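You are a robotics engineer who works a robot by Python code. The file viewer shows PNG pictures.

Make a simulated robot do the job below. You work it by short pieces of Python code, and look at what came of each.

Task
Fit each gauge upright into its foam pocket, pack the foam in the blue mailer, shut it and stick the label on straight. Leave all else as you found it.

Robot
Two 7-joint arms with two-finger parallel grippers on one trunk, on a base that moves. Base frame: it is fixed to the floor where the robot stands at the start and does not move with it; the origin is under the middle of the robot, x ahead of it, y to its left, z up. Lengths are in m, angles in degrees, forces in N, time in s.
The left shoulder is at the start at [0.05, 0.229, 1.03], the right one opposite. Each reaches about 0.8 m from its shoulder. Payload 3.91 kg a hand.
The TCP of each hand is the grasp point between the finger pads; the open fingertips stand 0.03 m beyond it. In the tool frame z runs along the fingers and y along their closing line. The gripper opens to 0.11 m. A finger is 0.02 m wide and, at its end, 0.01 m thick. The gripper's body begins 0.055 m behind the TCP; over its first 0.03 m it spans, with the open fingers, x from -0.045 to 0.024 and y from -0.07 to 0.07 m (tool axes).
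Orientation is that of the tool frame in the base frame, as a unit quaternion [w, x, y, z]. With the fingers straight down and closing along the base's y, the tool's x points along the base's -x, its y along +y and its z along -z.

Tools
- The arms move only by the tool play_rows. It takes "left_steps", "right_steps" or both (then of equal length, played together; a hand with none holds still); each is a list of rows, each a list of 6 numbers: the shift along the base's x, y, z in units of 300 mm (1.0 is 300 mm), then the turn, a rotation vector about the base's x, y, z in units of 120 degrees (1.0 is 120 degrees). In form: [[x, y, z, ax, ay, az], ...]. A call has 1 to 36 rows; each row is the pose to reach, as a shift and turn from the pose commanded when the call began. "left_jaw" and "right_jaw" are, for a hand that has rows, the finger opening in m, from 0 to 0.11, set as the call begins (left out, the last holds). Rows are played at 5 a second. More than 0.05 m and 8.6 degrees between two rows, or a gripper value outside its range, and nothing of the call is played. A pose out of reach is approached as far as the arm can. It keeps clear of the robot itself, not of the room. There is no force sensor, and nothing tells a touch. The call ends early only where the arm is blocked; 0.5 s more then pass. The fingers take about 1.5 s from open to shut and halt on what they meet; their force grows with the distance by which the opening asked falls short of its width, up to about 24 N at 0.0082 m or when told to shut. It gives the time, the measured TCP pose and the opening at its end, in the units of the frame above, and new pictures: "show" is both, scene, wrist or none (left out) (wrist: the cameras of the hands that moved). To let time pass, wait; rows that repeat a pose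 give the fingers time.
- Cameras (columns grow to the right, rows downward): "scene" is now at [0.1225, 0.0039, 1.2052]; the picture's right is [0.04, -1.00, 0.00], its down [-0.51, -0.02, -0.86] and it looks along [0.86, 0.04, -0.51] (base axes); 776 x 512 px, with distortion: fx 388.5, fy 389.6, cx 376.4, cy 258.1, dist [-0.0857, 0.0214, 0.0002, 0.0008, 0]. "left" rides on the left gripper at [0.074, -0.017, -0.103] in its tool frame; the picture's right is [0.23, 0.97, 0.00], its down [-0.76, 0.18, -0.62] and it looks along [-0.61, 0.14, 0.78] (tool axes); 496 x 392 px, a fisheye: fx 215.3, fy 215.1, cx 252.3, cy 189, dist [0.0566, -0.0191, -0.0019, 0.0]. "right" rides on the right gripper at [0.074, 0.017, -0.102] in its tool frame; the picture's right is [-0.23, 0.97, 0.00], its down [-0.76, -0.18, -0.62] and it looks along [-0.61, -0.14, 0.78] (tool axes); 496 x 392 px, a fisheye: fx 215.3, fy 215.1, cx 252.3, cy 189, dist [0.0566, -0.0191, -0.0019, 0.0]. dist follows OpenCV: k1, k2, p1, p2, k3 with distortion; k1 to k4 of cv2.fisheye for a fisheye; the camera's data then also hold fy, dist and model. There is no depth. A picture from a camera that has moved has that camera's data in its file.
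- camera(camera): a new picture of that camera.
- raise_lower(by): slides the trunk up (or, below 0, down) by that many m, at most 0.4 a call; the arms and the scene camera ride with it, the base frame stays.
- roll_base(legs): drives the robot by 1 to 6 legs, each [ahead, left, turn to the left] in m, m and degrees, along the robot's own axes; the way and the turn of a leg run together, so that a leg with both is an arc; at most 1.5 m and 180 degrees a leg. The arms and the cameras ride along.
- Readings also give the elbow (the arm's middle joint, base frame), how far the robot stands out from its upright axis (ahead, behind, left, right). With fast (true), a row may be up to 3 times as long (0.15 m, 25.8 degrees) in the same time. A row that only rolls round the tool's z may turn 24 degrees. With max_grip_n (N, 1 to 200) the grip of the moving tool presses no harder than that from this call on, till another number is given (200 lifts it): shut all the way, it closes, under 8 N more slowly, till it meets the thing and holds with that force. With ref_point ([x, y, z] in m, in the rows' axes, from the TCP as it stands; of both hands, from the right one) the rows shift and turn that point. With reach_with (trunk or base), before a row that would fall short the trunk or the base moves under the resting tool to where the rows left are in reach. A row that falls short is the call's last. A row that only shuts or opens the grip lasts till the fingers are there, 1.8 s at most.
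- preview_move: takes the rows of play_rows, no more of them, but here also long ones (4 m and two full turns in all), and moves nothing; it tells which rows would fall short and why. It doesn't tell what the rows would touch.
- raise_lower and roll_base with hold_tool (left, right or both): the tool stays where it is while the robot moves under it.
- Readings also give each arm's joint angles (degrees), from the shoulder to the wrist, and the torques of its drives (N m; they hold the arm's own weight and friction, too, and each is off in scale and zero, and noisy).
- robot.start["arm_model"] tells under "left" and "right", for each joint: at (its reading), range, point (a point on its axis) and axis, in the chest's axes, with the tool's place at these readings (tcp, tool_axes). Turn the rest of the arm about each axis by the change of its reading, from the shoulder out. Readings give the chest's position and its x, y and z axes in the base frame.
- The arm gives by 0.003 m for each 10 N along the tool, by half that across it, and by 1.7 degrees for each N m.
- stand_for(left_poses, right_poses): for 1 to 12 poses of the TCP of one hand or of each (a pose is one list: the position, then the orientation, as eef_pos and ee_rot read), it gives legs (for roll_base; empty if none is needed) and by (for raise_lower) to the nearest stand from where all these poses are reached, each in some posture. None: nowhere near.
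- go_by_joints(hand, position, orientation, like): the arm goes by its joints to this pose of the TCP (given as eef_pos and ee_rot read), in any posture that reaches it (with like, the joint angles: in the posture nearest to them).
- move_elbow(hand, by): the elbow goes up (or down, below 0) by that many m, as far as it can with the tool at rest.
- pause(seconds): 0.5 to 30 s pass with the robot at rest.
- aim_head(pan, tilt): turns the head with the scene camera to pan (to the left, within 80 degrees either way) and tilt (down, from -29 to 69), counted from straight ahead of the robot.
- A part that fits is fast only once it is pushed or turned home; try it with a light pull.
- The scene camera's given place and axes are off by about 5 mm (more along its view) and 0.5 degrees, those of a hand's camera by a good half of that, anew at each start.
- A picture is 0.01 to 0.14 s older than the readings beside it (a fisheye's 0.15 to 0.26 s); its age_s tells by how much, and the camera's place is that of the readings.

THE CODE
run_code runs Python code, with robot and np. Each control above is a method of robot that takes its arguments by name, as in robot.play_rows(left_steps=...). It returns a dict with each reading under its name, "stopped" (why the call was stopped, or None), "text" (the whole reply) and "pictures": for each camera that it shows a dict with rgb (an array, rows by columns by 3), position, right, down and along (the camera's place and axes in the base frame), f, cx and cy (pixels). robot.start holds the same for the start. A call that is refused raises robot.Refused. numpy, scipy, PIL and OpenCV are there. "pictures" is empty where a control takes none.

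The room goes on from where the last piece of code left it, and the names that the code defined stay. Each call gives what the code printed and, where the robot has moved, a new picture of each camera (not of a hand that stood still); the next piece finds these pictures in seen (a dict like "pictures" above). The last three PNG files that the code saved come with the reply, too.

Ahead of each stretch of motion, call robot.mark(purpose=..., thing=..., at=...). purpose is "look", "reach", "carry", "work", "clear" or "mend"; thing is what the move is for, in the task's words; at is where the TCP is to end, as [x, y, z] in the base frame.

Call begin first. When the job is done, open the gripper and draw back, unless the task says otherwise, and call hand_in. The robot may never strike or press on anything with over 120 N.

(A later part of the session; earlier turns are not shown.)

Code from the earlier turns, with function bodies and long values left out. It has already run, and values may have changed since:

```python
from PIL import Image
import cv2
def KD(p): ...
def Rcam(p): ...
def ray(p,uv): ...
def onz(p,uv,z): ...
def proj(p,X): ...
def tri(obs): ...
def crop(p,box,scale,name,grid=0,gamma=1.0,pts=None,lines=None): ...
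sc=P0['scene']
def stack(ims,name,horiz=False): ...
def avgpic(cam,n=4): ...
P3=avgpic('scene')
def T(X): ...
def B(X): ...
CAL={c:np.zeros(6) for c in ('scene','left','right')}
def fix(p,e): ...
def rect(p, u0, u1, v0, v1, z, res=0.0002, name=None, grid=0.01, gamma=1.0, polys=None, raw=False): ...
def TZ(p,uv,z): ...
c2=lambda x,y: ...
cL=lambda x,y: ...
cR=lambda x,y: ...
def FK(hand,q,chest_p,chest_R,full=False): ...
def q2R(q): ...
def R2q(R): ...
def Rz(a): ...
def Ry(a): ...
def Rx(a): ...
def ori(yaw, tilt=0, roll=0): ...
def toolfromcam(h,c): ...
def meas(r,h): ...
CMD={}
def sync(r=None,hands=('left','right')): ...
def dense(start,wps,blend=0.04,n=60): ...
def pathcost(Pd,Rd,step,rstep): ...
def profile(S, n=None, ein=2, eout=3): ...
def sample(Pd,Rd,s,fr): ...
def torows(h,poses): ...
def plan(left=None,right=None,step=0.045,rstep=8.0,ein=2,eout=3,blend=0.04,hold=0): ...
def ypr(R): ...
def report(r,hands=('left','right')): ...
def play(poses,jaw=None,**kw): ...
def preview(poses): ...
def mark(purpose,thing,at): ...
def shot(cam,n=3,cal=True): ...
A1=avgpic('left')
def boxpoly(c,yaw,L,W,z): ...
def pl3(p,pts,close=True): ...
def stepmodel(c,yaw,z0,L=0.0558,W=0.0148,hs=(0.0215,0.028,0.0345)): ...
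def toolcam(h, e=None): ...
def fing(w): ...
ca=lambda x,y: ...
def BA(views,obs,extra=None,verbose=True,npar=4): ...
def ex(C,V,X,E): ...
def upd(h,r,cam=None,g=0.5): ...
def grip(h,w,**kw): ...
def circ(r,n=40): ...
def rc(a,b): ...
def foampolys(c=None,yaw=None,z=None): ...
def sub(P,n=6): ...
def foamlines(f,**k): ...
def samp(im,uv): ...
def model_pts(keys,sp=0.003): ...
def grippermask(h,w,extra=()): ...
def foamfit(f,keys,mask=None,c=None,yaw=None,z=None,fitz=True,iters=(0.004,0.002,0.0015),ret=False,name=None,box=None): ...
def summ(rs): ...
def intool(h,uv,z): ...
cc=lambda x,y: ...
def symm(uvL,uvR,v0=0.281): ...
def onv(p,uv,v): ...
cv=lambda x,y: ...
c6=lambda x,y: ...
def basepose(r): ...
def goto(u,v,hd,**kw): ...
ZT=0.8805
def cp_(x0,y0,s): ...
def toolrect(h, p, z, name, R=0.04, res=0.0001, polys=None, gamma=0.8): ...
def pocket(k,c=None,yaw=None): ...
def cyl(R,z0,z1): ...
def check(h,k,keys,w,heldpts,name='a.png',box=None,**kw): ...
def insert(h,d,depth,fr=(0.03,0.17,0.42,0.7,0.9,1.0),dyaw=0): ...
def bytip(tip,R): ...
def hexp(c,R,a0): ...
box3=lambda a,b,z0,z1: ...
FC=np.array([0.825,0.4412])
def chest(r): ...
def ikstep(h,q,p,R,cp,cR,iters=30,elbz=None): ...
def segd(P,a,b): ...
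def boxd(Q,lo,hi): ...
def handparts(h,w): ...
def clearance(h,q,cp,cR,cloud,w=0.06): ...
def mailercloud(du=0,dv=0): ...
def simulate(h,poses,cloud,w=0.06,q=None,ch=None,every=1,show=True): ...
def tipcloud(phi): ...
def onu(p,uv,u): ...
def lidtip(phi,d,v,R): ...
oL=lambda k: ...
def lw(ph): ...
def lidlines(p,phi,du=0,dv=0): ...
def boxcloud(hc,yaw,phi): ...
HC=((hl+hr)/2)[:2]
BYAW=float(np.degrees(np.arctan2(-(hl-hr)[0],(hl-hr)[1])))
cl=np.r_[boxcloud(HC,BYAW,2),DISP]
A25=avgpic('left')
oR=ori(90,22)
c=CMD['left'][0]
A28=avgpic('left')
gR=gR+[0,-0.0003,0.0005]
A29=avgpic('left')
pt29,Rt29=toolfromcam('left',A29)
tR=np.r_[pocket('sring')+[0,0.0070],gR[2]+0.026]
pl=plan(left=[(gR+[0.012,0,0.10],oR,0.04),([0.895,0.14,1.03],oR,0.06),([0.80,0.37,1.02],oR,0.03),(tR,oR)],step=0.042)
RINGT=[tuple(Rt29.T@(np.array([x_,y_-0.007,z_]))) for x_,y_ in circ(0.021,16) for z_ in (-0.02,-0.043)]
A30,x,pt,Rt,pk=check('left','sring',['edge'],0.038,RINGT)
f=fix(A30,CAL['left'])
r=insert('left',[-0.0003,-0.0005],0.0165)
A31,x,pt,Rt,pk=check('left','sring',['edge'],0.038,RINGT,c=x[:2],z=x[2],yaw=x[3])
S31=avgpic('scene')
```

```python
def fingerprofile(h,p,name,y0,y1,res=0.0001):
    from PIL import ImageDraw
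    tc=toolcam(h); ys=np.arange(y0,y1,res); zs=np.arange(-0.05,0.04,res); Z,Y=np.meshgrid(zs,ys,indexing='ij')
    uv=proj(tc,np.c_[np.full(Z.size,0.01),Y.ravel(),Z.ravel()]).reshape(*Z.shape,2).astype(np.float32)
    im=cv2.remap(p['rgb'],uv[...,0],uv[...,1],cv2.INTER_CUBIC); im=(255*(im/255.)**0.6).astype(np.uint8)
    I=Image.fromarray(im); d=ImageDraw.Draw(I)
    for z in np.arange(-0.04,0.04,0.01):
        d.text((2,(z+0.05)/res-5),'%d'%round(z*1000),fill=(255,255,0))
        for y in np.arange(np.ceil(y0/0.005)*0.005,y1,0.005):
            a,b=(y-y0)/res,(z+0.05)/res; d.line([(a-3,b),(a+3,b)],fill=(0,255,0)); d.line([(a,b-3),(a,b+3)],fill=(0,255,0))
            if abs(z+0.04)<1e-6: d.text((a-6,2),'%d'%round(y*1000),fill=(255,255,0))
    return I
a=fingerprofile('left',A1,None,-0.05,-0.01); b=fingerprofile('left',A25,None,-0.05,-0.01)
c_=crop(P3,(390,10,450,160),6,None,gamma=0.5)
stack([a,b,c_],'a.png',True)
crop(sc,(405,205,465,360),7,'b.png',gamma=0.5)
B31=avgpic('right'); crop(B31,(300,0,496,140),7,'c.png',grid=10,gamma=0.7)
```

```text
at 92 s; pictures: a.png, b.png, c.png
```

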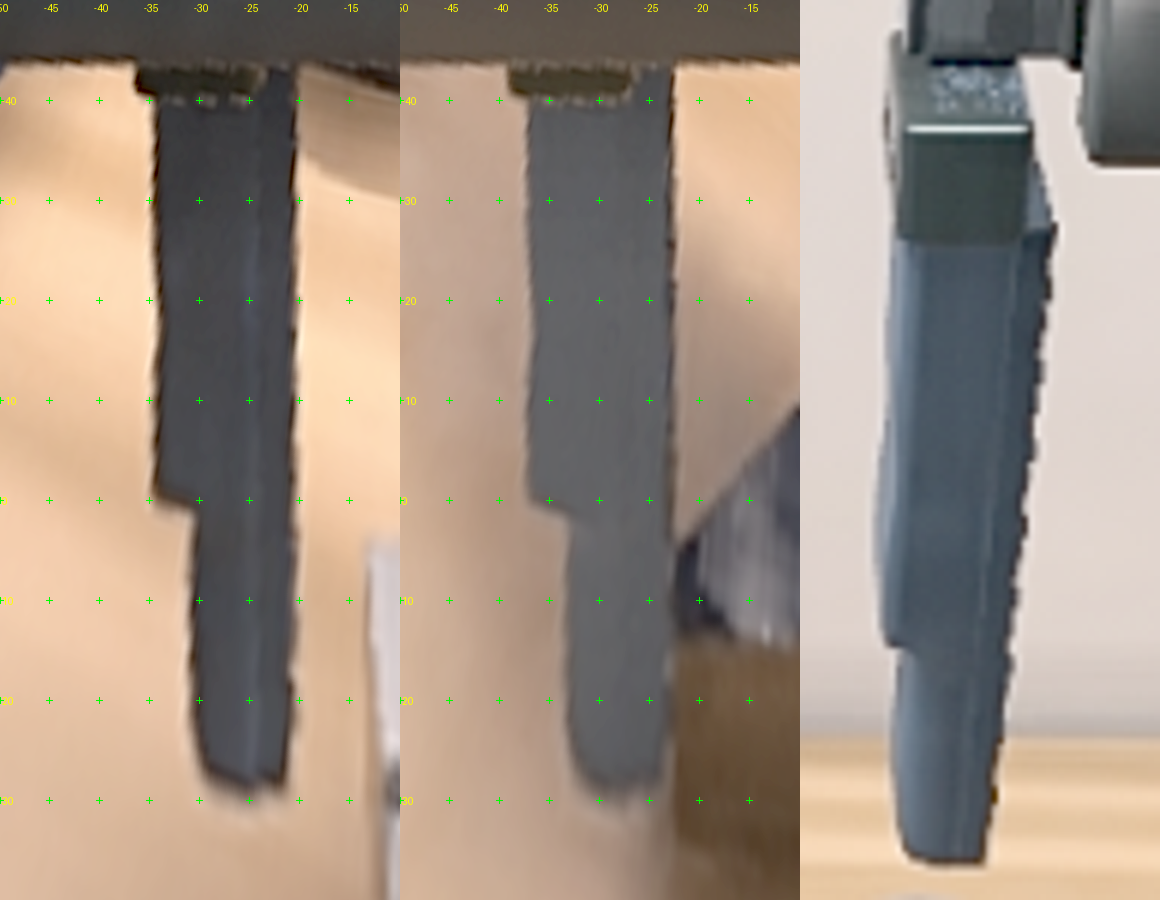

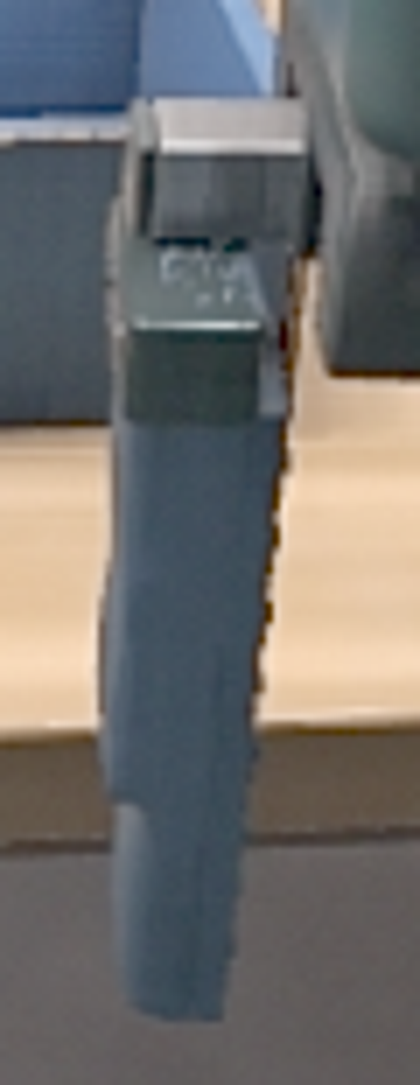

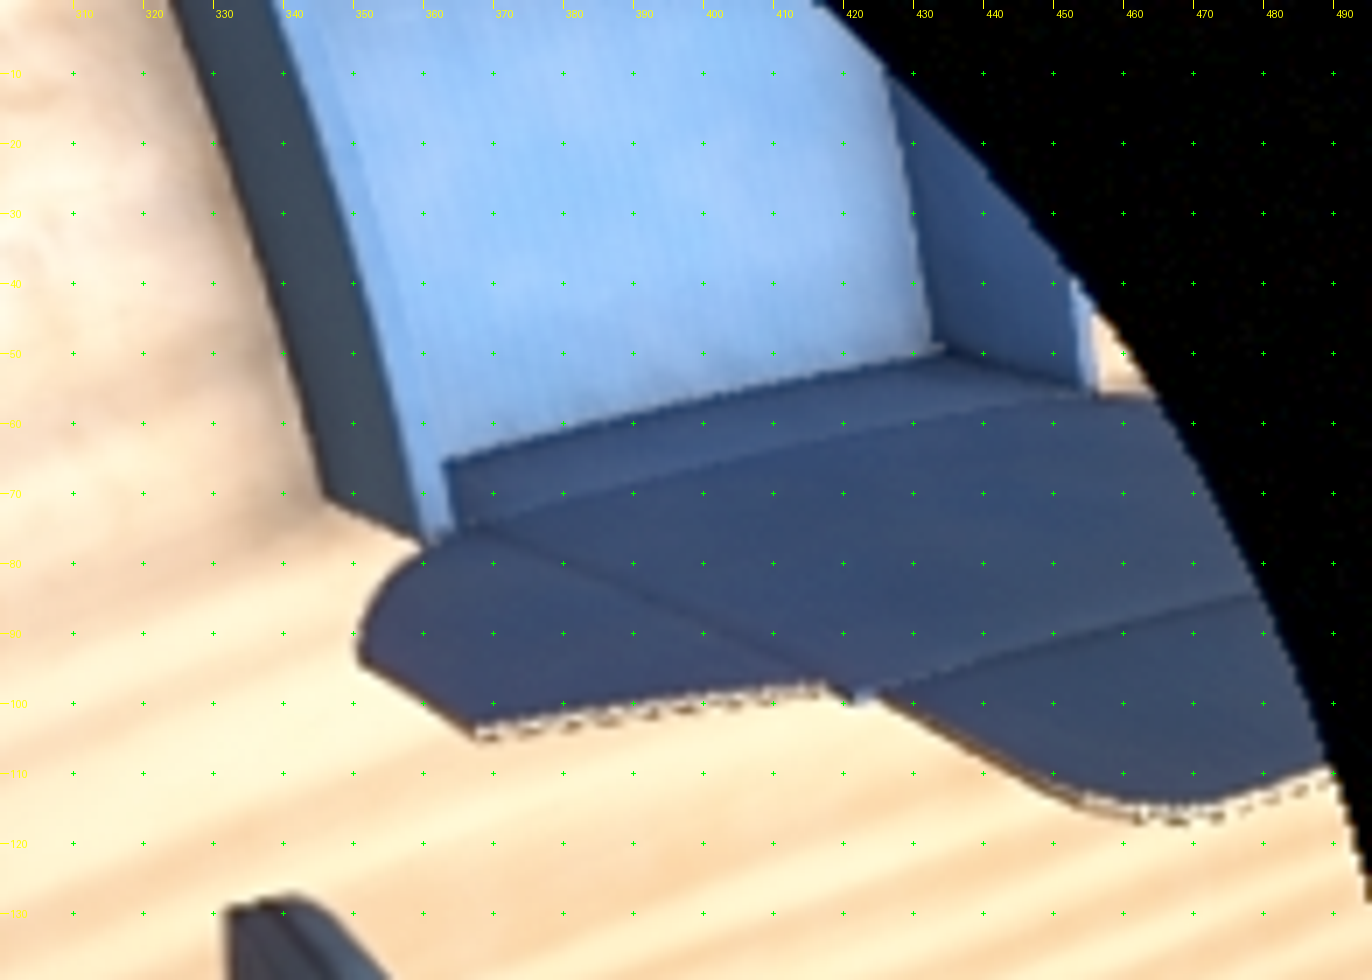

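```python
g=fix(S31,CAL['scene'])
print('disp',TZ(fix(P3,CAL['scene']),(383.5,194),0.953),TZ(fix(P3,CAL['scene']),(383.5,243),0.953),TZ(fix(P3,CAL['scene']),(462,243),0.953),TZ(fix(P3,CAL['scene']),(383.5,270.5),ZT))
print('HC',HC,BYAW); BC=HC+Rz(BYAW)[:2,:2]@[-0.0785,0]; print('box centre',BC)
HOFF=0.1047+0.0104+0.012
def pair(c,z,yaw,sq=0.0,du=0.006,rl=0.0):
    R=Rz(yaw); c=np.r_[c[:2],z]
    return (c+R@[du,HOFF-sq,0],ori(yaw,0,rl)),(c+R@[du,-HOFF+sq,0],ori(yaw,0,-rl))
way=[(FC,0.9125,0),(FC,1.0,0),((0.66,0.42),1.005,0),((0.648,0.1),1.005,-4),(BC,1.0,BYAW),(BC,0.917,BYAW)]
for base,ez in (((0.37,0.24,0),1.29),((0.37,0.22,3),1.29),((0.36,0.27,-3),1.29)):
    ch=(np.array([base[0],base[1],1.254]),Rz(base[2])); print(base)
    for k,h in enumerate(('left','right')):
        q=np.array([80,70,-98,100,-95,72,-140.] if h=='left' else [100,0,-110,90,-80,70,-110.])
        for i,w_ in enumerate(way):
            p,R=pair(*w_)[k]
            q,e=ikstep(h,q,p,R,*ch,iters=80,elbz=ez if (h=='right' and i==0) else None); d,el=clearance(h,q,*ch,cl,0.024); kk=sorted(d,key=d.get)[:3]
            print(' ',h,np.round(p,3),'e%.3f'%e,'q',np.round(q).astype(int),'elb',np.round(el,2),{a:round(float(d[a]),3) for a in kk})
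```

```text
disp [0.9059 0.2701 0.953 ] [0.7991 0.2714 0.953 ] [0.7994 0.154  0.953 ] [0.802  0.2701 0.8805]
HC [ 0.7356 -0.0175] -5.005217746010088
box centre [ 0.6574 -0.0106]
(0.37, 0.24, 0)
  left [0.831 0.568 0.912] e0.000 q [  77   58 -100   93  -98   70 -143] elb [0.6  0.72 1.21] {'body': 0.229, 'wrist': 0.257, 'cam': 0.26}
  left [0.831 0.568 1.   ] e0.000 q [  86   62  -97   99  -93   80 -143] elb [0.58 0.73 1.24] {'body': 0.25, 'f-': 0.272, 't-': 0.276}
  left [0.666 0.547 1.005] e0.000 q [  86   83 -100  136 -100   81 -126] elb [0.48 0.77 1.25] {'body': 0.246, 'f-': 0.276, 't-': 0.279}
  left [0.663 0.226 1.005] e0.000 q [  77   13  -90  118 -103   93  -80] elb [0.72 0.52 1.18] {'body': 0.046, 'wrist': 0.066, 'rail': 0.084}
  left [0.674 0.115 1.   ] e0.000 q [  77   -7  -91   95 -103   92  -83] elb [0.72 0.41 1.18] {'t-': 0.015, 't+': 0.02, 'wrist': 0.023}
  left [0.674 0.115 0.917] e0.000 q [  69   -7  -99   90 -111   84  -86] elb [0.7  0.41 1.14] {'t-': 0.001, 'f-': 0.001, 'rail': 0.007}
  right [0.831 0.314 0.912] e0.000 q [ 100  -16 -140   66  -52   49 -116] elb [0.71 0.11 1.29] {'rail': 0.011, 'body': 0.014, 'f-': 0.015}
  right [0.831 0.314 1.   ] e0.000 q [ 111  -13 -134   73  -49   55 -116] elb [0.7  0.09 1.35] {'t-': 0.026, 'f-': 0.041, 't+': 0.058}
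  right [0.666 0.293 1.005] e0.000 q [ 131  -16 -132  111  -51   35  -90] elb [0.65 0.11 1.43] {'body': 0.076, 't-': 0.097, 'f-': 0.103}
  right [ 0.645 -0.027  1.005] e0.000 q [ 128   70 -147  142  -99   67 -108] elb [ 0.52 -0.28  1.31] {'wrist': 0.037, 'body': 0.04, 'fore': 0.044}
  right [ 0.652 -0.138  1.   ] e0.000 q [ 137  102 -147  132 -103   88 -140] elb [ 0.4  -0.29  1.2 ] {'t+': 0.015, 't-': 0.02, 'wrist': 0.021}
  right [ 0.652 -0.138  0.917] e0.000 q [ 115   90 -147  126 -110   64 -134] elb [ 0.44 -0.3   1.24] {'f+': 0.001, 't+': 0.001, 'rail': 0.007}
(0.37, 0.22, 3)
  left [0.831 0.568 0.912] e0.000 q [  77   55  -99   89  -97   70 -147] elb [0.58 0.7  1.21] {'body': 0.229, 'wrist': 0.257, 'cam': 0.26}
  left [0.831 0.568 1.   ] e0.000 q [  86   58  -96   94  -93   81 -147] elb [0.57 0.71 1.24] {'body': 0.25, 'f-': 0.272, 't-': 0.276}
  left [0.666 0.547 1.005] e0.000 q [  86   81 -100  133  -99   81 -131] elb [0.46 0.76 1.25] {'body': 0.246, 'f-': 0.276, 't-': 0.279}
  left [0.663 0.226 1.005] e0.000 q [  77   14  -90  119 -103   93  -83] elb [0.7  0.52 1.18] {'body': 0.046, 'wrist': 0.066, 'rail': 0.084}
  left [0.674 0.115 1.   ] e0.000 q [  76   -6  -91   97 -103   93  -85] elb [0.71 0.41 1.18] {'t-': 0.015, 't+': 0.02, 'wrist': 0.023}
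  left [0.674 0.115 0.917] e0.000 q [  69   -6  -99   92 -111   85  -87] elb [0.7  0.41 1.14] {'t-': 0.001, 'f-': 0.001, 'rail': 0.007}
  right [0.831 0.314 0.912] e0.000 q [ 100  -16 -140   66  -51   49 -114] elb [0.72 0.11 1.29] {'rail': 0.011, 'body': 0.014, 'f-': 0.015}
  right [0.831 0.314 1.   ] e0.000 q [ 111  -12 -134   72  -48   55 -114] elb [0.71 0.09 1.35] {'t-': 0.026, 'f-': 0.041, 't+': 0.058}
  right [0.666 0.293 1.005] e0.000 q [ 131  -17 -132  110  -50   35  -88] elb [0.66 0.11 1.43] {'body': 0.076, 't-': 0.097, 'f-': 0.103}
  right [ 0.645 -0.027  1.005] e0.008 q [ 127   70 -147  144 -101   68 -102] elb [ 0.55 -0.29  1.31] {'wrist': 0.033, 'body': 0.036, 'fore': 0.04}
  right [ 0.652 -0.138  1.   ] e0.000 q [ 138  108 -147  136 -106   93 -137] elb [ 0.4  -0.31  1.18] {'t+': 0.015, 't-': 0.02, 'wrist': 0.021}
  right [ 0.652 -0.138  0.917] e0.000 q [ 114   94 -147  130 -114   66 -130] elb [ 0.45 -0.32  1.23] {'f+': 0.001, 't+': 0.001, 'rail': 0.007}
(0.36, 0.27, -3)
  left [0.831 0.568 0.912] e0.000 q [  77   58 -100   95  -99   70 -138] elb [0.61 0.74 1.21] {'body': 0.229, 'wrist': 0.257, 'cam': 0.26}
  left [0.831 0.568 1.   ] e0.000 q [  86   62  -97  101  -94   81 -138] elb [0.6  0.75 1.24] {'body': 0.25, 'f-': 0.272, 't-': 0.276}
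  left [0.666 0.547 1.005] e0.000 q [  86   81 -100  138 -101   81 -119] elb [0.5  0.8  1.25] {'body': 0.246, 'f-': 0.276, 't-': 0.279}
  left [0.663 0.226 1.005] e0.000 q [  78   11  -90  114 -102   92  -78] elb [0.72 0.52 1.19] {'body': 0.046, 'wrist': 0.066, 'rail': 0.084}
  left [0.674 0.115 1.   ] e0.000 q [  77   -9  -91   90 -102   91  -84] elb [0.71 0.41 1.19] {'t-': 0.015, 't+': 0.02, 'wrist': 0.023}
  left [0.674 0.115 0.917] e0.000 q [  70   -9  -98   84 -109   83  -86] elb [0.7  0.41 1.15] {'t-': 0.001, 'f-': 0.001, 'rail': 0.007}
  right [0.831 0.314 0.912] e0.000 q [ 100  -16 -141   65  -50   49 -122] elb [0.7  0.12 1.29] {'rail': 0.011, 'body': 0.014, 'f-': 0.015}
  right [0.831 0.314 1.   ] e0.000 q [ 111  -13 -135   72  -47   55 -121] elb [0.69 0.1  1.35] {'t-': 0.026, 'f-': 0.041, 't+': 0.058}
  right [0.666 0.293 1.005] e0.000 q [ 131  -15 -134  112  -51   34  -95] elb [0.64 0.12 1.44] {'body': 0.076, 't-': 0.097, 'f-': 0.103}
  right [ 0.645 -0.027  1.005] e0.000 q [ 128   69 -147  137  -96   67 -117] elb [ 0.49 -0.25  1.31] {'wrist': 0.037, 'body': 0.04, 'fore': 0.044}
  right [ 0.652 -0.138  1.   ] e0.000 q [ 135   94 -147  125  -99   82 -145] elb [ 0.39 -0.27  1.24] {'t+': 0.015, 't-': 0.02, 'wrist': 0.021}
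  right [ 0.652 -0.138  0.917] e0.000 q [ 115   84 -147  119 -105   61 -140] elb [ 0.43 -0.27  1.26] {'f+': 0.001, 't+': 0.001, 'rail': 0.007}
at 92 s; pictures: none, as the robot has not moved
```

```python
way=[(FC,0.96,0),(FC,0.9125,0),((0.68,0.42),0.92,0),((0.655,0.29),0.93,-2),((0.65,0.25),1.005,-3),((0.648,0.1),1.005,-4),(BC,1.0,BYAW),(BC,0.917,BYAW)]
for base,ez in (((0.29,0.25,0),1.23),((0.30,0.27,-3),1.23)):
    ch=(np.array([base[0],base[1],1.254]),Rz(base[2])); print(base)
    for k,h in enumerate(('left','right')):
        q=np.array([80,70,-98,100,-95,72,-140.] if h=='left' else [100,0,-110,90,-80,70,-110.])
        for i,w_ in enumerate(way):
            p,R=pair(*w_)[k]
            q,e=ikstep(h,q,p,R,*ch,iters=80,elbz=ez if (h=='right' and i==0) else None); d,el=clearance(h,q,*ch,cl,0.024); kk=sorted(d,key=d.get)[:2]
            print(' ',h,np.round(p,3),'e%.3f'%e,'q',np.round(q).astype(int),'elb',np.round(el,2),{a:round(float(d[a]),3) for a in kk+['fore','elbow']})
```

```text
(0.29, 0.25, 0)
  left [0.831 0.568 0.96 ] e0.000 q [  82   47  -96   75  -92   77 -151] elb [0.57 0.69 1.22] {'body': 0.236, 'rail': 0.269, 'fore': 0.317, 'elbow': 0.475}
  left [0.831 0.568 0.912] e0.000 q [  77   44  -97   70  -94   72 -153] elb [0.57 0.68 1.2 ] {'body': 0.229, 'wrist': 0.257, 'fore': 0.293, 'elbow': 0.457}
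  left [0.686 0.547 0.92 ] e0.000 q [  78   64 -102  110 -104   70 -130] elb [0.49 0.75 1.22] {'body': 0.216, 'wrist': 0.256, 'fore': 0.295, 'elbow': 0.553}
  left [0.665 0.417 0.93 ] e0.000 q [  76   46 -100  116 -108   76 -109] elb [0.56 0.69 1.2 ] {'body': 0.116, 'wrist': 0.16, 'fore': 0.214, 'elbow': 0.465}
  left [0.663 0.377 1.005] e0.000 q [  84   41  -94  119  -98   85 -104] elb [0.59 0.67 1.22] {'body': 0.138, 't-': 0.146, 'fore': 0.223, 'elbow': 0.451}
  left [0.663 0.226 1.005] e0.000 q [ 82  12 -93 102 -98  87 -94] elb [0.64 0.53 1.21] {'body': 0.046, 'wrist': 0.066, 'fore': 0.118, 'elbow': 0.322}
  left [0.674 0.115 1.   ] e0.000 q [ 81  -8 -92  78 -98  87 -98] elb [0.64 0.41 1.21] {'t-': 0.015, 't+': 0.02, 'fore': 0.031, 'elbow': 0.237}
  left [0.674 0.115 0.917] e0.000 q [  74  -10  -99   73 -104   80 -100] elb [0.63 0.41 1.17] {'t-': 0.001, 'f-': 0.001, 'fore': 0.03, 'elbow': 0.22}
  right [0.831 0.314 0.96 ] e0.000 q [  87  -10 -111   44  -77   74 -127] elb [0.64 0.1  1.23] {'f-': 0.015, 't-': 0.021, 'fore': 0.043, 'elbow': 0.039}
  right [0.831 0.314 0.912] e0.000 q [  81  -13 -113   37  -79   71 -130] elb [0.63 0.11 1.2 ] {'rail': 0.011, 'body': 0.014, 'fore': 0.051, 'elbow': 0.04}
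  right [0.686 0.293 0.92 ] e0.000 q [  93    1 -121   89  -86   60  -94] elb [0.65 0.04 1.26] {'body': 0.042, 'elbow': 0.043, 'fore': 0.047}
  right [0.657 0.163 0.93 ] e0.000 q [ 102   21 -131  113  -93   52  -89] elb [ 0.63 -0.07  1.3 ] {'f-': 0.017, 't-': 0.023, 'fore': 0.05, 'elbow': 0.081}
  right [0.649 0.123 1.005] e0.000 q [ 114   31 -129  122  -85   58  -95] elb [ 0.59 -0.13  1.35] {'t-': 0.02, 't+': 0.027, 'fore': 0.057, 'elbow': 0.139}
  right [ 0.645 -0.027  1.005] e0.000 q [ 127   58 -147  126  -88   60 -118] elb [ 0.49 -0.24  1.35] {'wrist': 0.037, 'body': 0.04, 'fore': 0.044, 'elbow': 0.23}
  right [ 0.652 -0.138  1.   ] e0.000 q [ 130   78 -147  116  -91   71 -141] elb [ 0.41 -0.28  1.29] {'t+': 0.015, 't-': 0.02, 'fore': 0.028, 'elbow': 0.293}
  right [ 0.652 -0.138  0.917] e0.000 q [ 113   72 -147  111  -96   55 -138] elb [ 0.45 -0.27  1.28] {'f+': 0.001, 't+': 0.001, 'fore': 0.03, 'elbow': 0.252}
(0.3, 0.27, -3)
  left [0.831 0.568 0.96 ] e0.000 q [  82   52  -97   82  -93   76 -146] elb [0.58 0.72 1.22] {'body': 0.236, 'rail': 0.269, 'fore': 0.317, 'elbow': 0.491}
  left [0.831 0.568 0.912] e0.000 q [  77   49  -98   78  -95   71 -147] elb [0.58 0.71 1.2 ] {'body': 0.229, 'wrist': 0.257, 'fore': 0.293, 'elbow': 0.474}
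  left [0.686 0.547 0.92 ] e0.000 q [  77   67 -103  116 -106   70 -125] elb [0.51 0.77 1.22] {'body': 0.216, 'wrist': 0.256, 'fore': 0.295, 'elbow': 0.558}
  left [0.665 0.417 0.93 ] e0.000 q [  75   47 -100  120 -110   77 -103] elb [0.59 0.7  1.19] {'body': 0.116, 'wrist': 0.16, 'fore': 0.214, 'elbow': 0.46}
  left [0.663 0.377 1.005] e0.000 q [ 83  41 -94 122 -99  86 -98] elb [0.62 0.67 1.22] {'body': 0.138, 't-': 0.146, 'fore': 0.223, 'elbow': 0.443}
  left [0.663 0.226 1.005] e0.000 q [ 82  12 -92 104 -99  88 -89] elb [0.67 0.53 1.21] {'body': 0.046, 'wrist': 0.066, 'fore': 0.118, 'elbow': 0.311}
  left [0.674 0.115 1.   ] e0.000 q [ 81  -8 -92  79 -99  88 -94] elb [0.66 0.42 1.21] {'t-': 0.015, 't+': 0.02, 'fore': 0.031, 'elbow': 0.231}
  left [0.674 0.115 0.917] e0.000 q [  73  -10  -99   73 -104   80  -97] elb [0.65 0.41 1.16] {'t-': 0.001, 'f-': 0.001, 'fore': 0.03, 'elbow': 0.215}
  right [0.831 0.314 0.96 ] e0.000 q [  87  -10 -109   48  -80   74 -127] elb [0.64 0.09 1.23] {'f-': 0.015, 't-': 0.021, 'fore': 0.041, 'elbow': 0.037}
  right [0.831 0.314 0.912] e0.000 q [  81  -12 -111   41  -81   71 -129] elb [0.64 0.11 1.2 ] {'rail': 0.011, 'body': 0.013, 'fore': 0.048, 'elbow': 0.036}
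  right [0.686 0.293 0.92 ] e0.000 q [  92    1 -119   91  -89   61  -94] elb [0.65 0.03 1.26] {'elbow': 0.041, 'body': 0.042, 'fore': 0.047}
  right [0.657 0.163 0.93 ] e0.000 q [ 101   22 -129  114  -95   54  -91] elb [ 0.62 -0.08  1.3 ] {'f-': 0.017, 't-': 0.023, 'fore': 0.053, 'elbow': 0.081}
  right [0.649 0.123 1.005] e0.000 q [ 112   33 -127  123  -86   60  -97] elb [ 0.58 -0.13  1.34] {'t-': 0.02, 't+': 0.027, 'fore': 0.057, 'elbow': 0.14}
  right [ 0.645 -0.027  1.005] e0.000 q [ 126   58 -145  124  -88   61 -122] elb [ 0.47 -0.23  1.34] {'wrist': 0.037, 'body': 0.04, 'fore': 0.045, 'elbow': 0.237}
  right [ 0.652 -0.138  1.   ] e0.000 q [ 129   76 -147  114  -89   69 -145] elb [ 0.4  -0.26  1.3 ] {'t+': 0.015, 't-': 0.02, 'fore': 0.028, 'elbow': 0.294}
  right [ 0.652 -0.138  0.917] e0.000 q [ 113   69 -147  108  -94   54 -142] elb [ 0.44 -0.25  1.28] {'f+': 0.001, 't+': 0.001, 'fore': 0.03, 'elbow': 0.253}
at 92 s; pictures: none, as the robot has not moved
```

```python
mark('clear','small ring gauge',[0.85,0.35,1.03])
r=grip('left',0.046)
c=CMD['left'][0]
r=play(plan(left=[(c+[0,0.008,0.05],oR,0.02),([0.85,0.35,1.03],ori(25))]))
A32=avgpic('left')
mark('reach','foam',[0.69,0.65,1.03])
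r=goto(0.30,0.26,-2)
S32=avgpic('scene'); g=fix(S32,CAL['scene'])
xs=foamfit(g,['edge'],fitz=False,z=0.9,name='a.png',box=(195,195,375,305))
f=fix(A32,CAL['left']); xa=foamfit(f,['edge'],grippermask('left',0.046),fitz=False,z=0.9,name='b.png')
crop(g,(460,100,776,400),4,'c.png',grid=20,gamma=0.7)
```

```text
t 93.0 stopped None chest [0.3926 0.0296 1.2517]
left pos [0.7898 0.3772 0.9321] err mm [-1.1 -0.9  0.3] ypr [89.84 22.03  0.01] rerr [-0.  -0.  -0.2] w 0.0457 
   q [67.7, 93.8, -96.4, 107.4, -73.3, 54.6, -76.5] tq [3.32, 4.36, 5.71, 0.82, 0.27, -0.1, -0.06] elbow [0.5469 0.5502 1.2496]
t 95.7 stopped None chest [0.3921 0.0301 1.2581]
left pos [0.8484 0.3487 1.0309] err mm [-1.6 -1.3  0.9] ypr [24.82 -0.14 -0.08] rerr [ 0.1 -0.1 -0.2] w 0.0457 
   q [75.7, 81.3, -81.0, 110.9, -94.0, 85.9, -114.2] tq [5.84, 3.15, 6.59, 0.83, 0.03, -0.05, -0.11] elbow [0.6058 0.5291 1.2412]
t 98.3 stopped None chest [0.3017 0.2603 1.255 ]
left pos [0.6999 0.6505 1.0318] err mm [-0.5 -0.2  1.2] ypr [34.53  0.    0.  ] rerr [-0.1  0.1  0.1] w 0.0457 
   q [75.7, 81.3, -81.0, 110.9, -94.0, 85.9, -114.1] tq [6.07, 1.97, 6.71, 0.8, -0.02, 0.04, -0.02] elbow [0.4366 0.789  1.2436]
right pos [ 0.6238 -0.0516  1.2358] err mm [ 0.4 -1.3  0.9] ypr [-5.54 -0.11 -0.  ] rerr [ 0.  0. -0.] w 0.1101 
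   q [113.8, 71.0, -81.7, 120.9, -66.5, 111.7, -121.3] tq [8.56, -2.36, 4.65, -2.65, 0.01, -0.06, 0.07] elbow [ 0.4425 -0.2601  1.3068]
base (array([0.3053, 0.2617]), np.float64(-1.9000000000000004))
foam centre [0.8239 0.4416] z 0.9000 yaw -0.42 bias 0.42mm n 106 med res 0.32 mm
foam centre [0.824  0.4393] z 0.9000 yaw -0.16 bias -0.44mm n 90 med res 0.11 mm
at 98 s; pictures: scene, right, left, a.png, b.png, c.png
```

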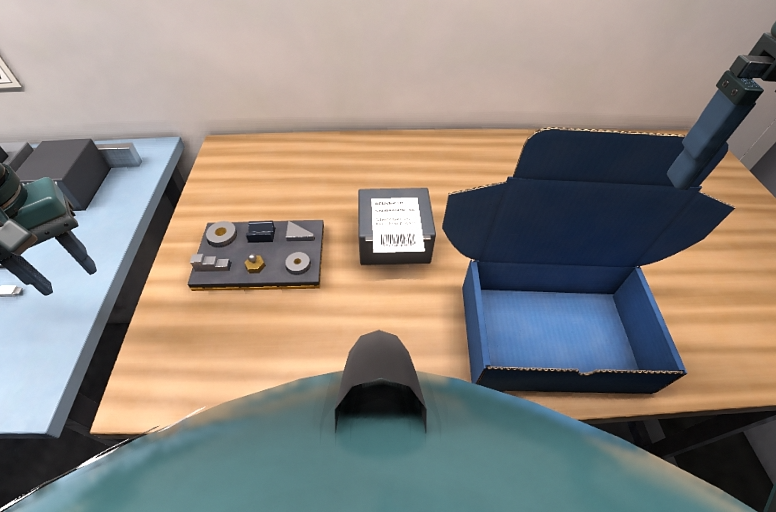

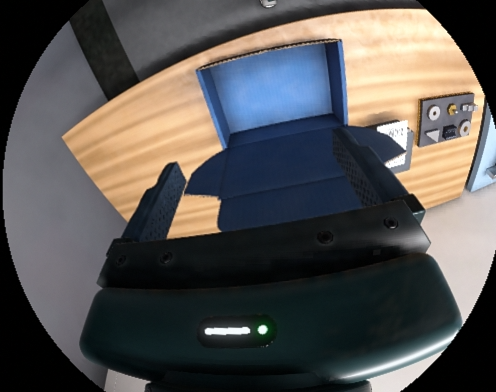

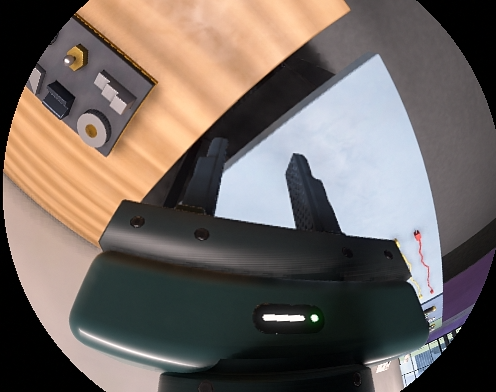

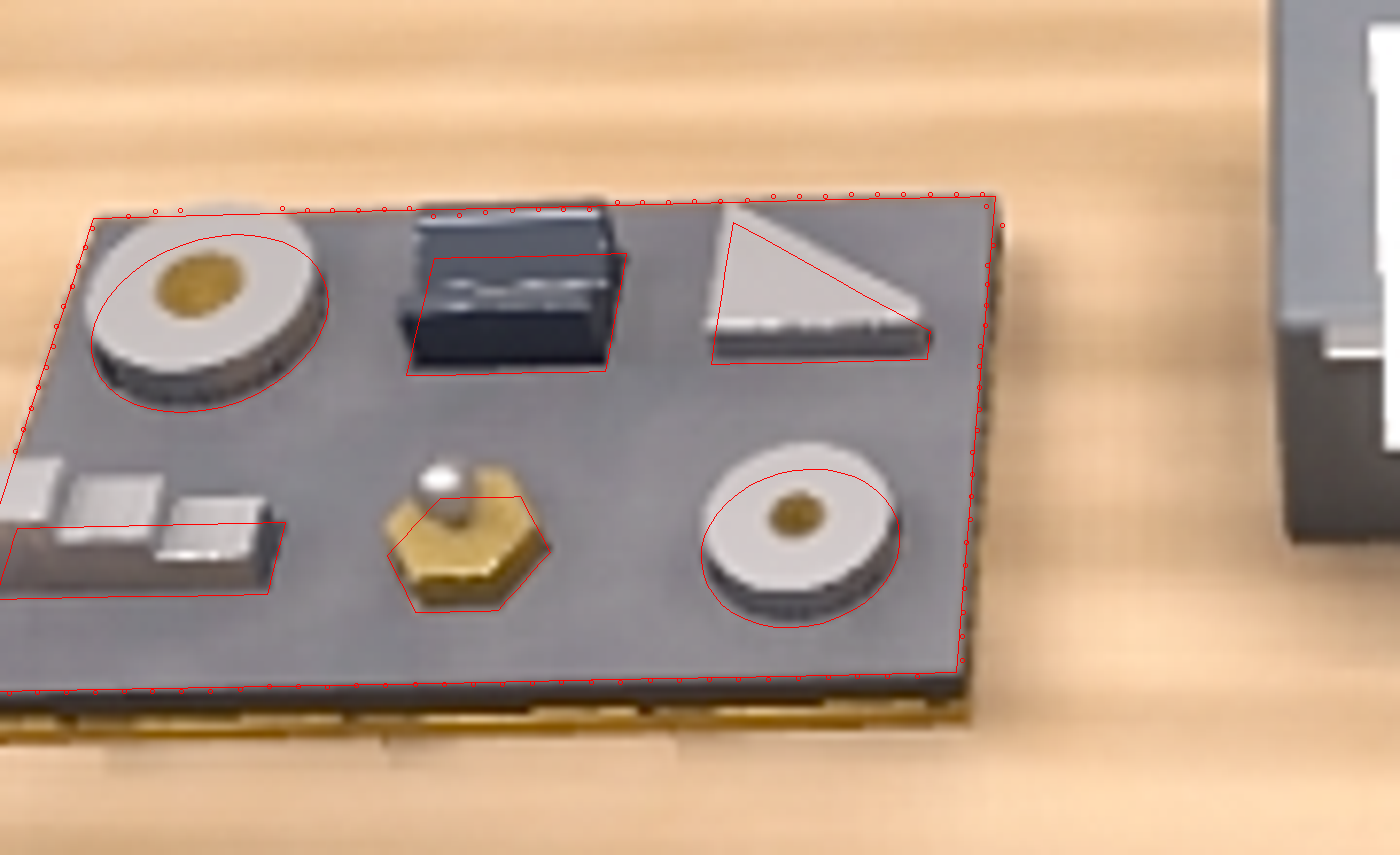

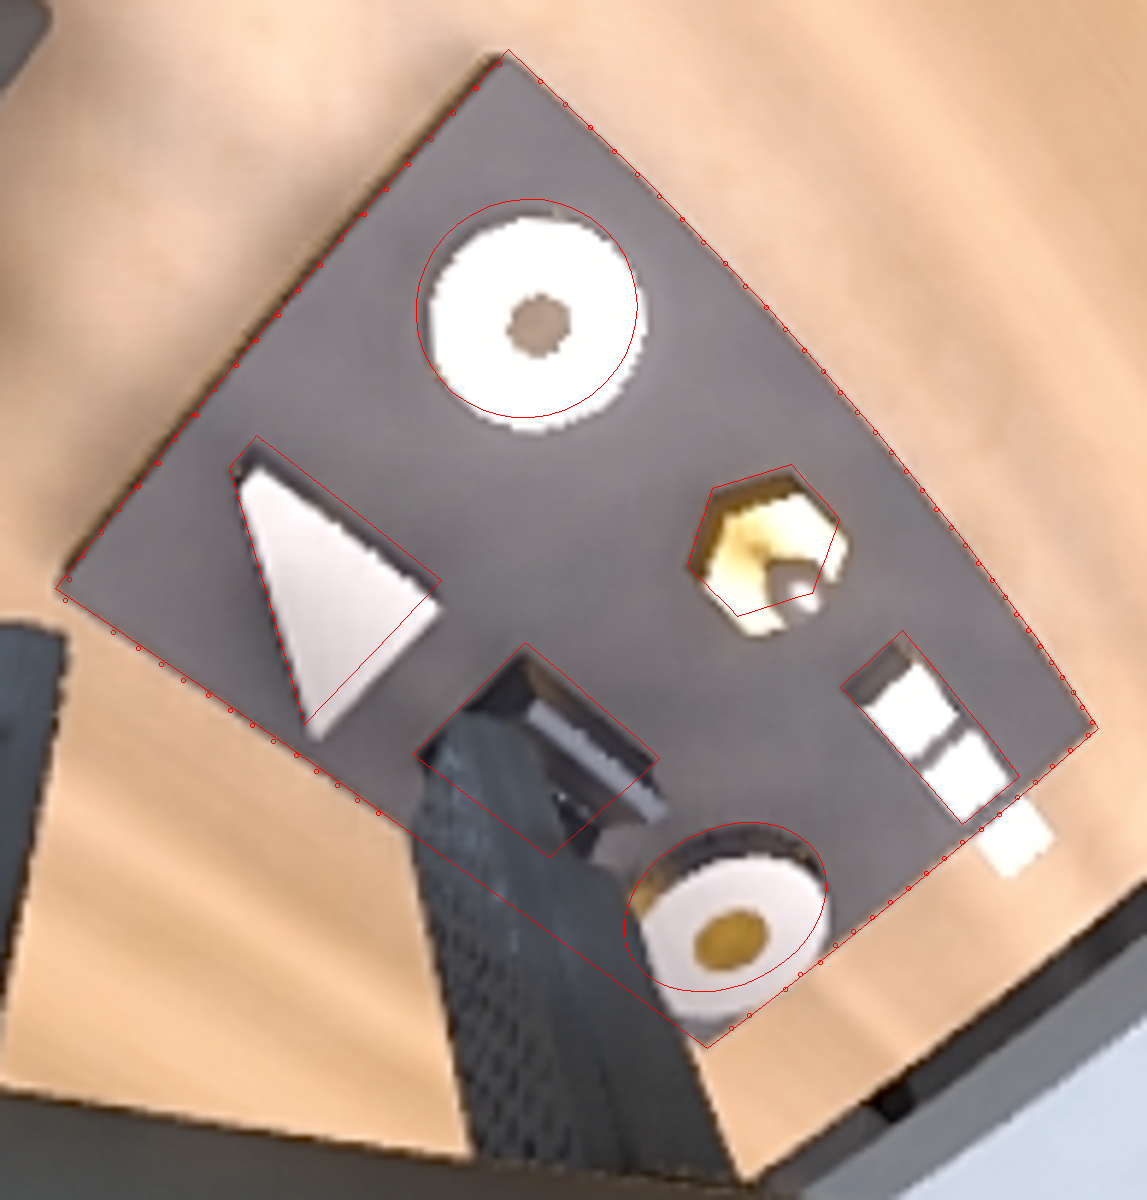

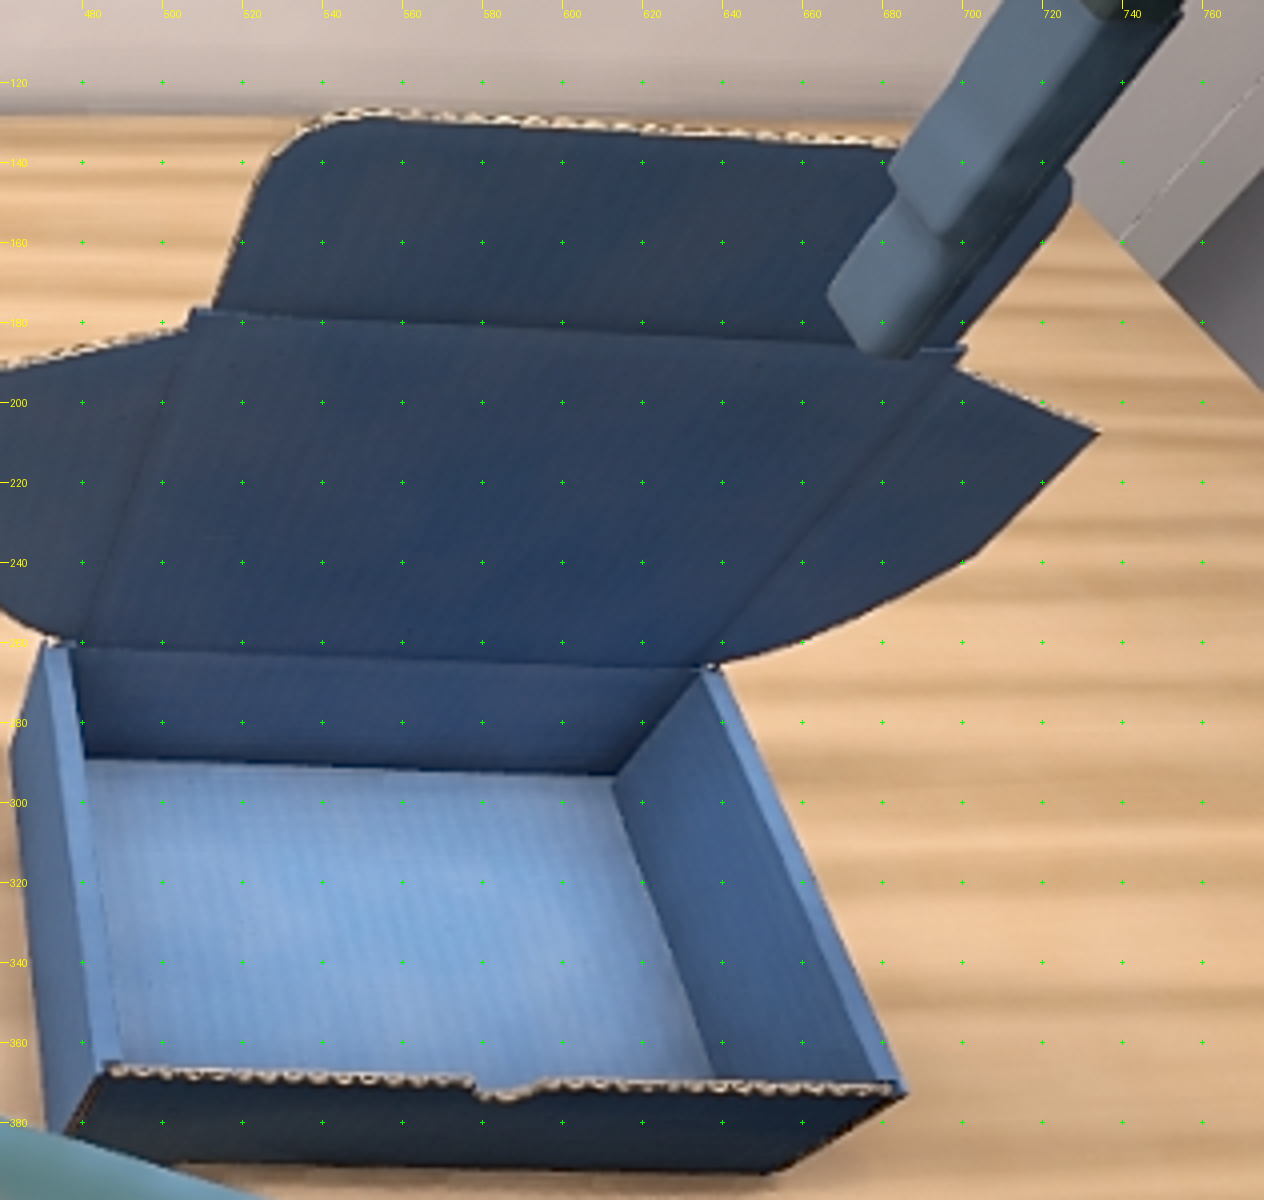

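```python
c4=cp_(460,100,4)
cor=[TZ(g,c4(*xy),0.9567) for xy in ((68,646),(700,670),(885,1081),(120,1064))]; print(np.array(cor)); 
cor=np.array(cor); print('centre',cor.mean(0),'w',np.linalg.norm(cor[0]-cor[1]),np.linalg.norm(cor[2]-cor[3]),'d',np.linalg.norm(cor[0]-cor[3]),np.linalg.norm(cor[1]-cor[2]),'yaw',np.degrees(np.arctan2(-(cor[0]-cor[1]+cor[3]-cor[2])[0],(cor[0]-cor[1]+cor[3]-cor[2])[1])))
FC=np.array([0.8247,0.4406]); FYAW=-0.25
(pL,oL_),(pR,oR_)=pair(FC,0.985,FYAW,sq=-0.006,rl=0.7)
print(pL,pR,oL_[:,2],oR_[:,2])
pl=plan(left=[([0.80,0.59,1.02],ori(8),0.04),(pL,oL_)],right=[([0.68,0.22,1.22],ori(0),0.08),([0.815,0.305,1.08],ori(0),0.05),(pR,oR_)])
simulate('right',pl['right'],cl,0.024,every=2); preview(pl)
```

```text
[[ 0.7442  0.1008  0.9567]
 [ 0.7248 -0.1343  0.9567]
 [ 0.5665 -0.1239  0.9567]
 [ 0.5858  0.1154  0.9567]]
centre [ 0.6553 -0.0105  0.9567] w 0.23589972026818676 0.2400227923257074 d 0.15913775179384054 0.15865957336342829 yaw -4.667911761655035
[0.8313 0.5737 0.985 ] [0.8301 0.3075 0.985 ] [-0.0001 -0.0122 -0.9999] [ 0.0001  0.0122 -0.9999]
0 [ 0.628 -0.03   1.234] e0.000 q [ 114   67  -82  121  -66  110 -118] elb [ 0.46 -0.25  1.31] {'t+': 0.093, 't-': 0.093, 'f+': 0.1}
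2 [0.645 0.053 1.229] e0.000 q [ 113   52  -83  119  -65  104 -108] elb [ 0.52 -0.21  1.34] {'t-': 0.082, 't+': 0.083, 'f-': 0.088}
4 [0.662 0.135 1.225] e0.000 q [ 112   37  -84  113  -66  100 -101] elb [ 0.58 -0.15  1.35] {'t-': 0.072, 'f-': 0.077, 't+': 0.089}
6 [0.69  0.211 1.206] e0.000 q [ 110   22  -87  102  -70   96 -100] elb [ 0.62 -0.08  1.36] {'body': 0.093, 'f-': 0.102, 't-': 0.107}
8 [0.74  0.258 1.158] e0.000 q [ 104   12  -91   88  -76   92 -106] elb [ 0.64 -0.03  1.33] {'t-': 0.091, 'f-': 0.1, 'elbow': 0.101}
10 [0.793 0.291 1.102] e0.000 q [  98    3  -95   71  -81   88 -114] elb [0.65 0.03 1.3 ] {'elbow': 0.069, 'fore': 0.081, 'upper': 0.084}
12 [0.824 0.306 1.027] e0.000 q [  90   -4  -99   57  -85   82 -121] elb [0.65 0.06 1.25] {'elbow': 0.038, 'fore': 0.04, 't-': 0.045}
14 [0.83  0.307 0.985] e0.000 q [  86   -6 -101   53  -87   79 -123] elb [0.65 0.07 1.23] {'t-': 0.015, 'f-': 0.024, 'fore': 0.027}
15 rows; every row is in reach
at 98 s; pictures: scene
```

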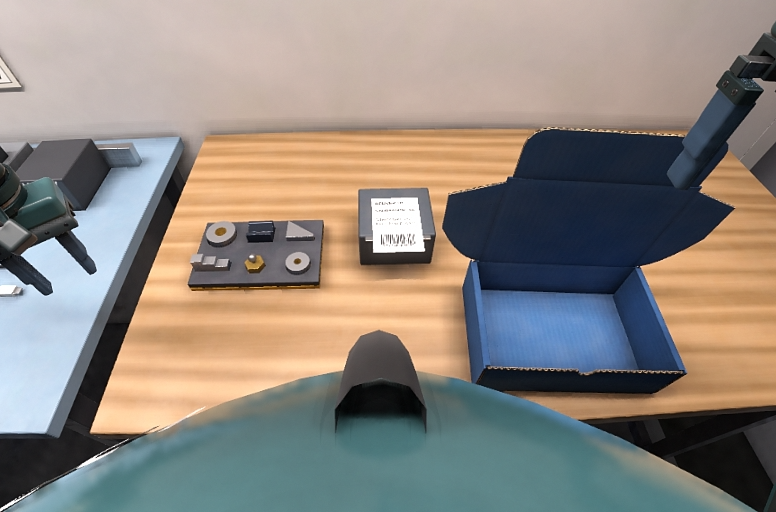

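```python
BC=np.array([0.6558,-0.0107]); BYAW=-4.7
mark('reach','foam',[0.831,0.5675,0.9125])
r=play(pl,jaw={'left':0.024,'right':0.024})
A33=avgpic('left'); B33=avgpic('right'); S33=avgpic('scene')
for h,A,nm in (('left',A33,'a.png'),('right',B33,'b.png')):
    f=fix(A,CAL[h]); x=foamfit(f,['edge'],grippermask(h,0.024),fitz=True,z=0.9,name=nm); pt,Rt=toolfromcam(h,A); print(h,'tool',pt,ypr(Rt),'foam-tool',x[:3]-pt)
simulate('right',[(pR,oR_),(pR-[0,0,0.0725],oR_)],cl,0.024)
```

```text
t 101.9 stopped None chest [0.3011 0.2612 1.2546]
left pos [0.831  0.5744 0.9832] err mm [-0.3  0.7 -1.8] ypr [-0.27  0.25  0.56] rerr [ 0.1  0.3 -0. ] w 0.0238 
   q [74.8, 52.2, -81.8, 81.9, -98.0, 84.7, -149.1] tq [10.94, 2.16, 6.34, 0.61, -0.1, -0.08, -0.09] elbow [0.5665 0.7144 1.2052]
right pos [0.8308 0.3083 0.9843] err mm [ 0.6  0.8 -0.7] ypr [-0.16 -0.02 -0.46] rerr [-0.2 -0.   0.1] w 0.0241 
   q [85.4, -5.7, -99.8, 52.5, -87.8, 79.4, -123.4] tq [17.87, -0.02, 4.56, -0.43, -0.08, -0.06, 0.19] elbow [0.6496 0.074  1.2265]
foam centre [0.8274 0.439 ] z 0.8974 yaw -0.22 bias 1.01mm n 100 med res 0.30 mm
left tool [0.8322 0.5747 0.9846] [-0.32  0.19  0.64] foam-tool [-0.0048 -0.1357 -0.0872]
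foam centre [0.8245 0.4418] z 0.8953 yaw -0.26 bias 1.54mm n 93 med res 0.16 mm
right tool [0.8297 0.3082 0.9827] [-0.02 -0.08 -0.54] foam-tool [-0.0052  0.1336 -0.0874]
0 [0.83  0.307 0.985] e0.000 q [  85   -5 -100   53  -88   79 -123] elb [0.65 0.07 1.23] {'t-': 0.015, 'f-': 0.024, 'fore': 0.026}
1 [0.83  0.307 0.912] e0.000 q [  78   -9 -103   45  -90   73 -127] elb [0.64 0.09 1.19] {'rail': 0.004, 'f-': 0.008, 'body': 0.013}
at 102 s; pictures: scene, right, left, a.png, b.png
```

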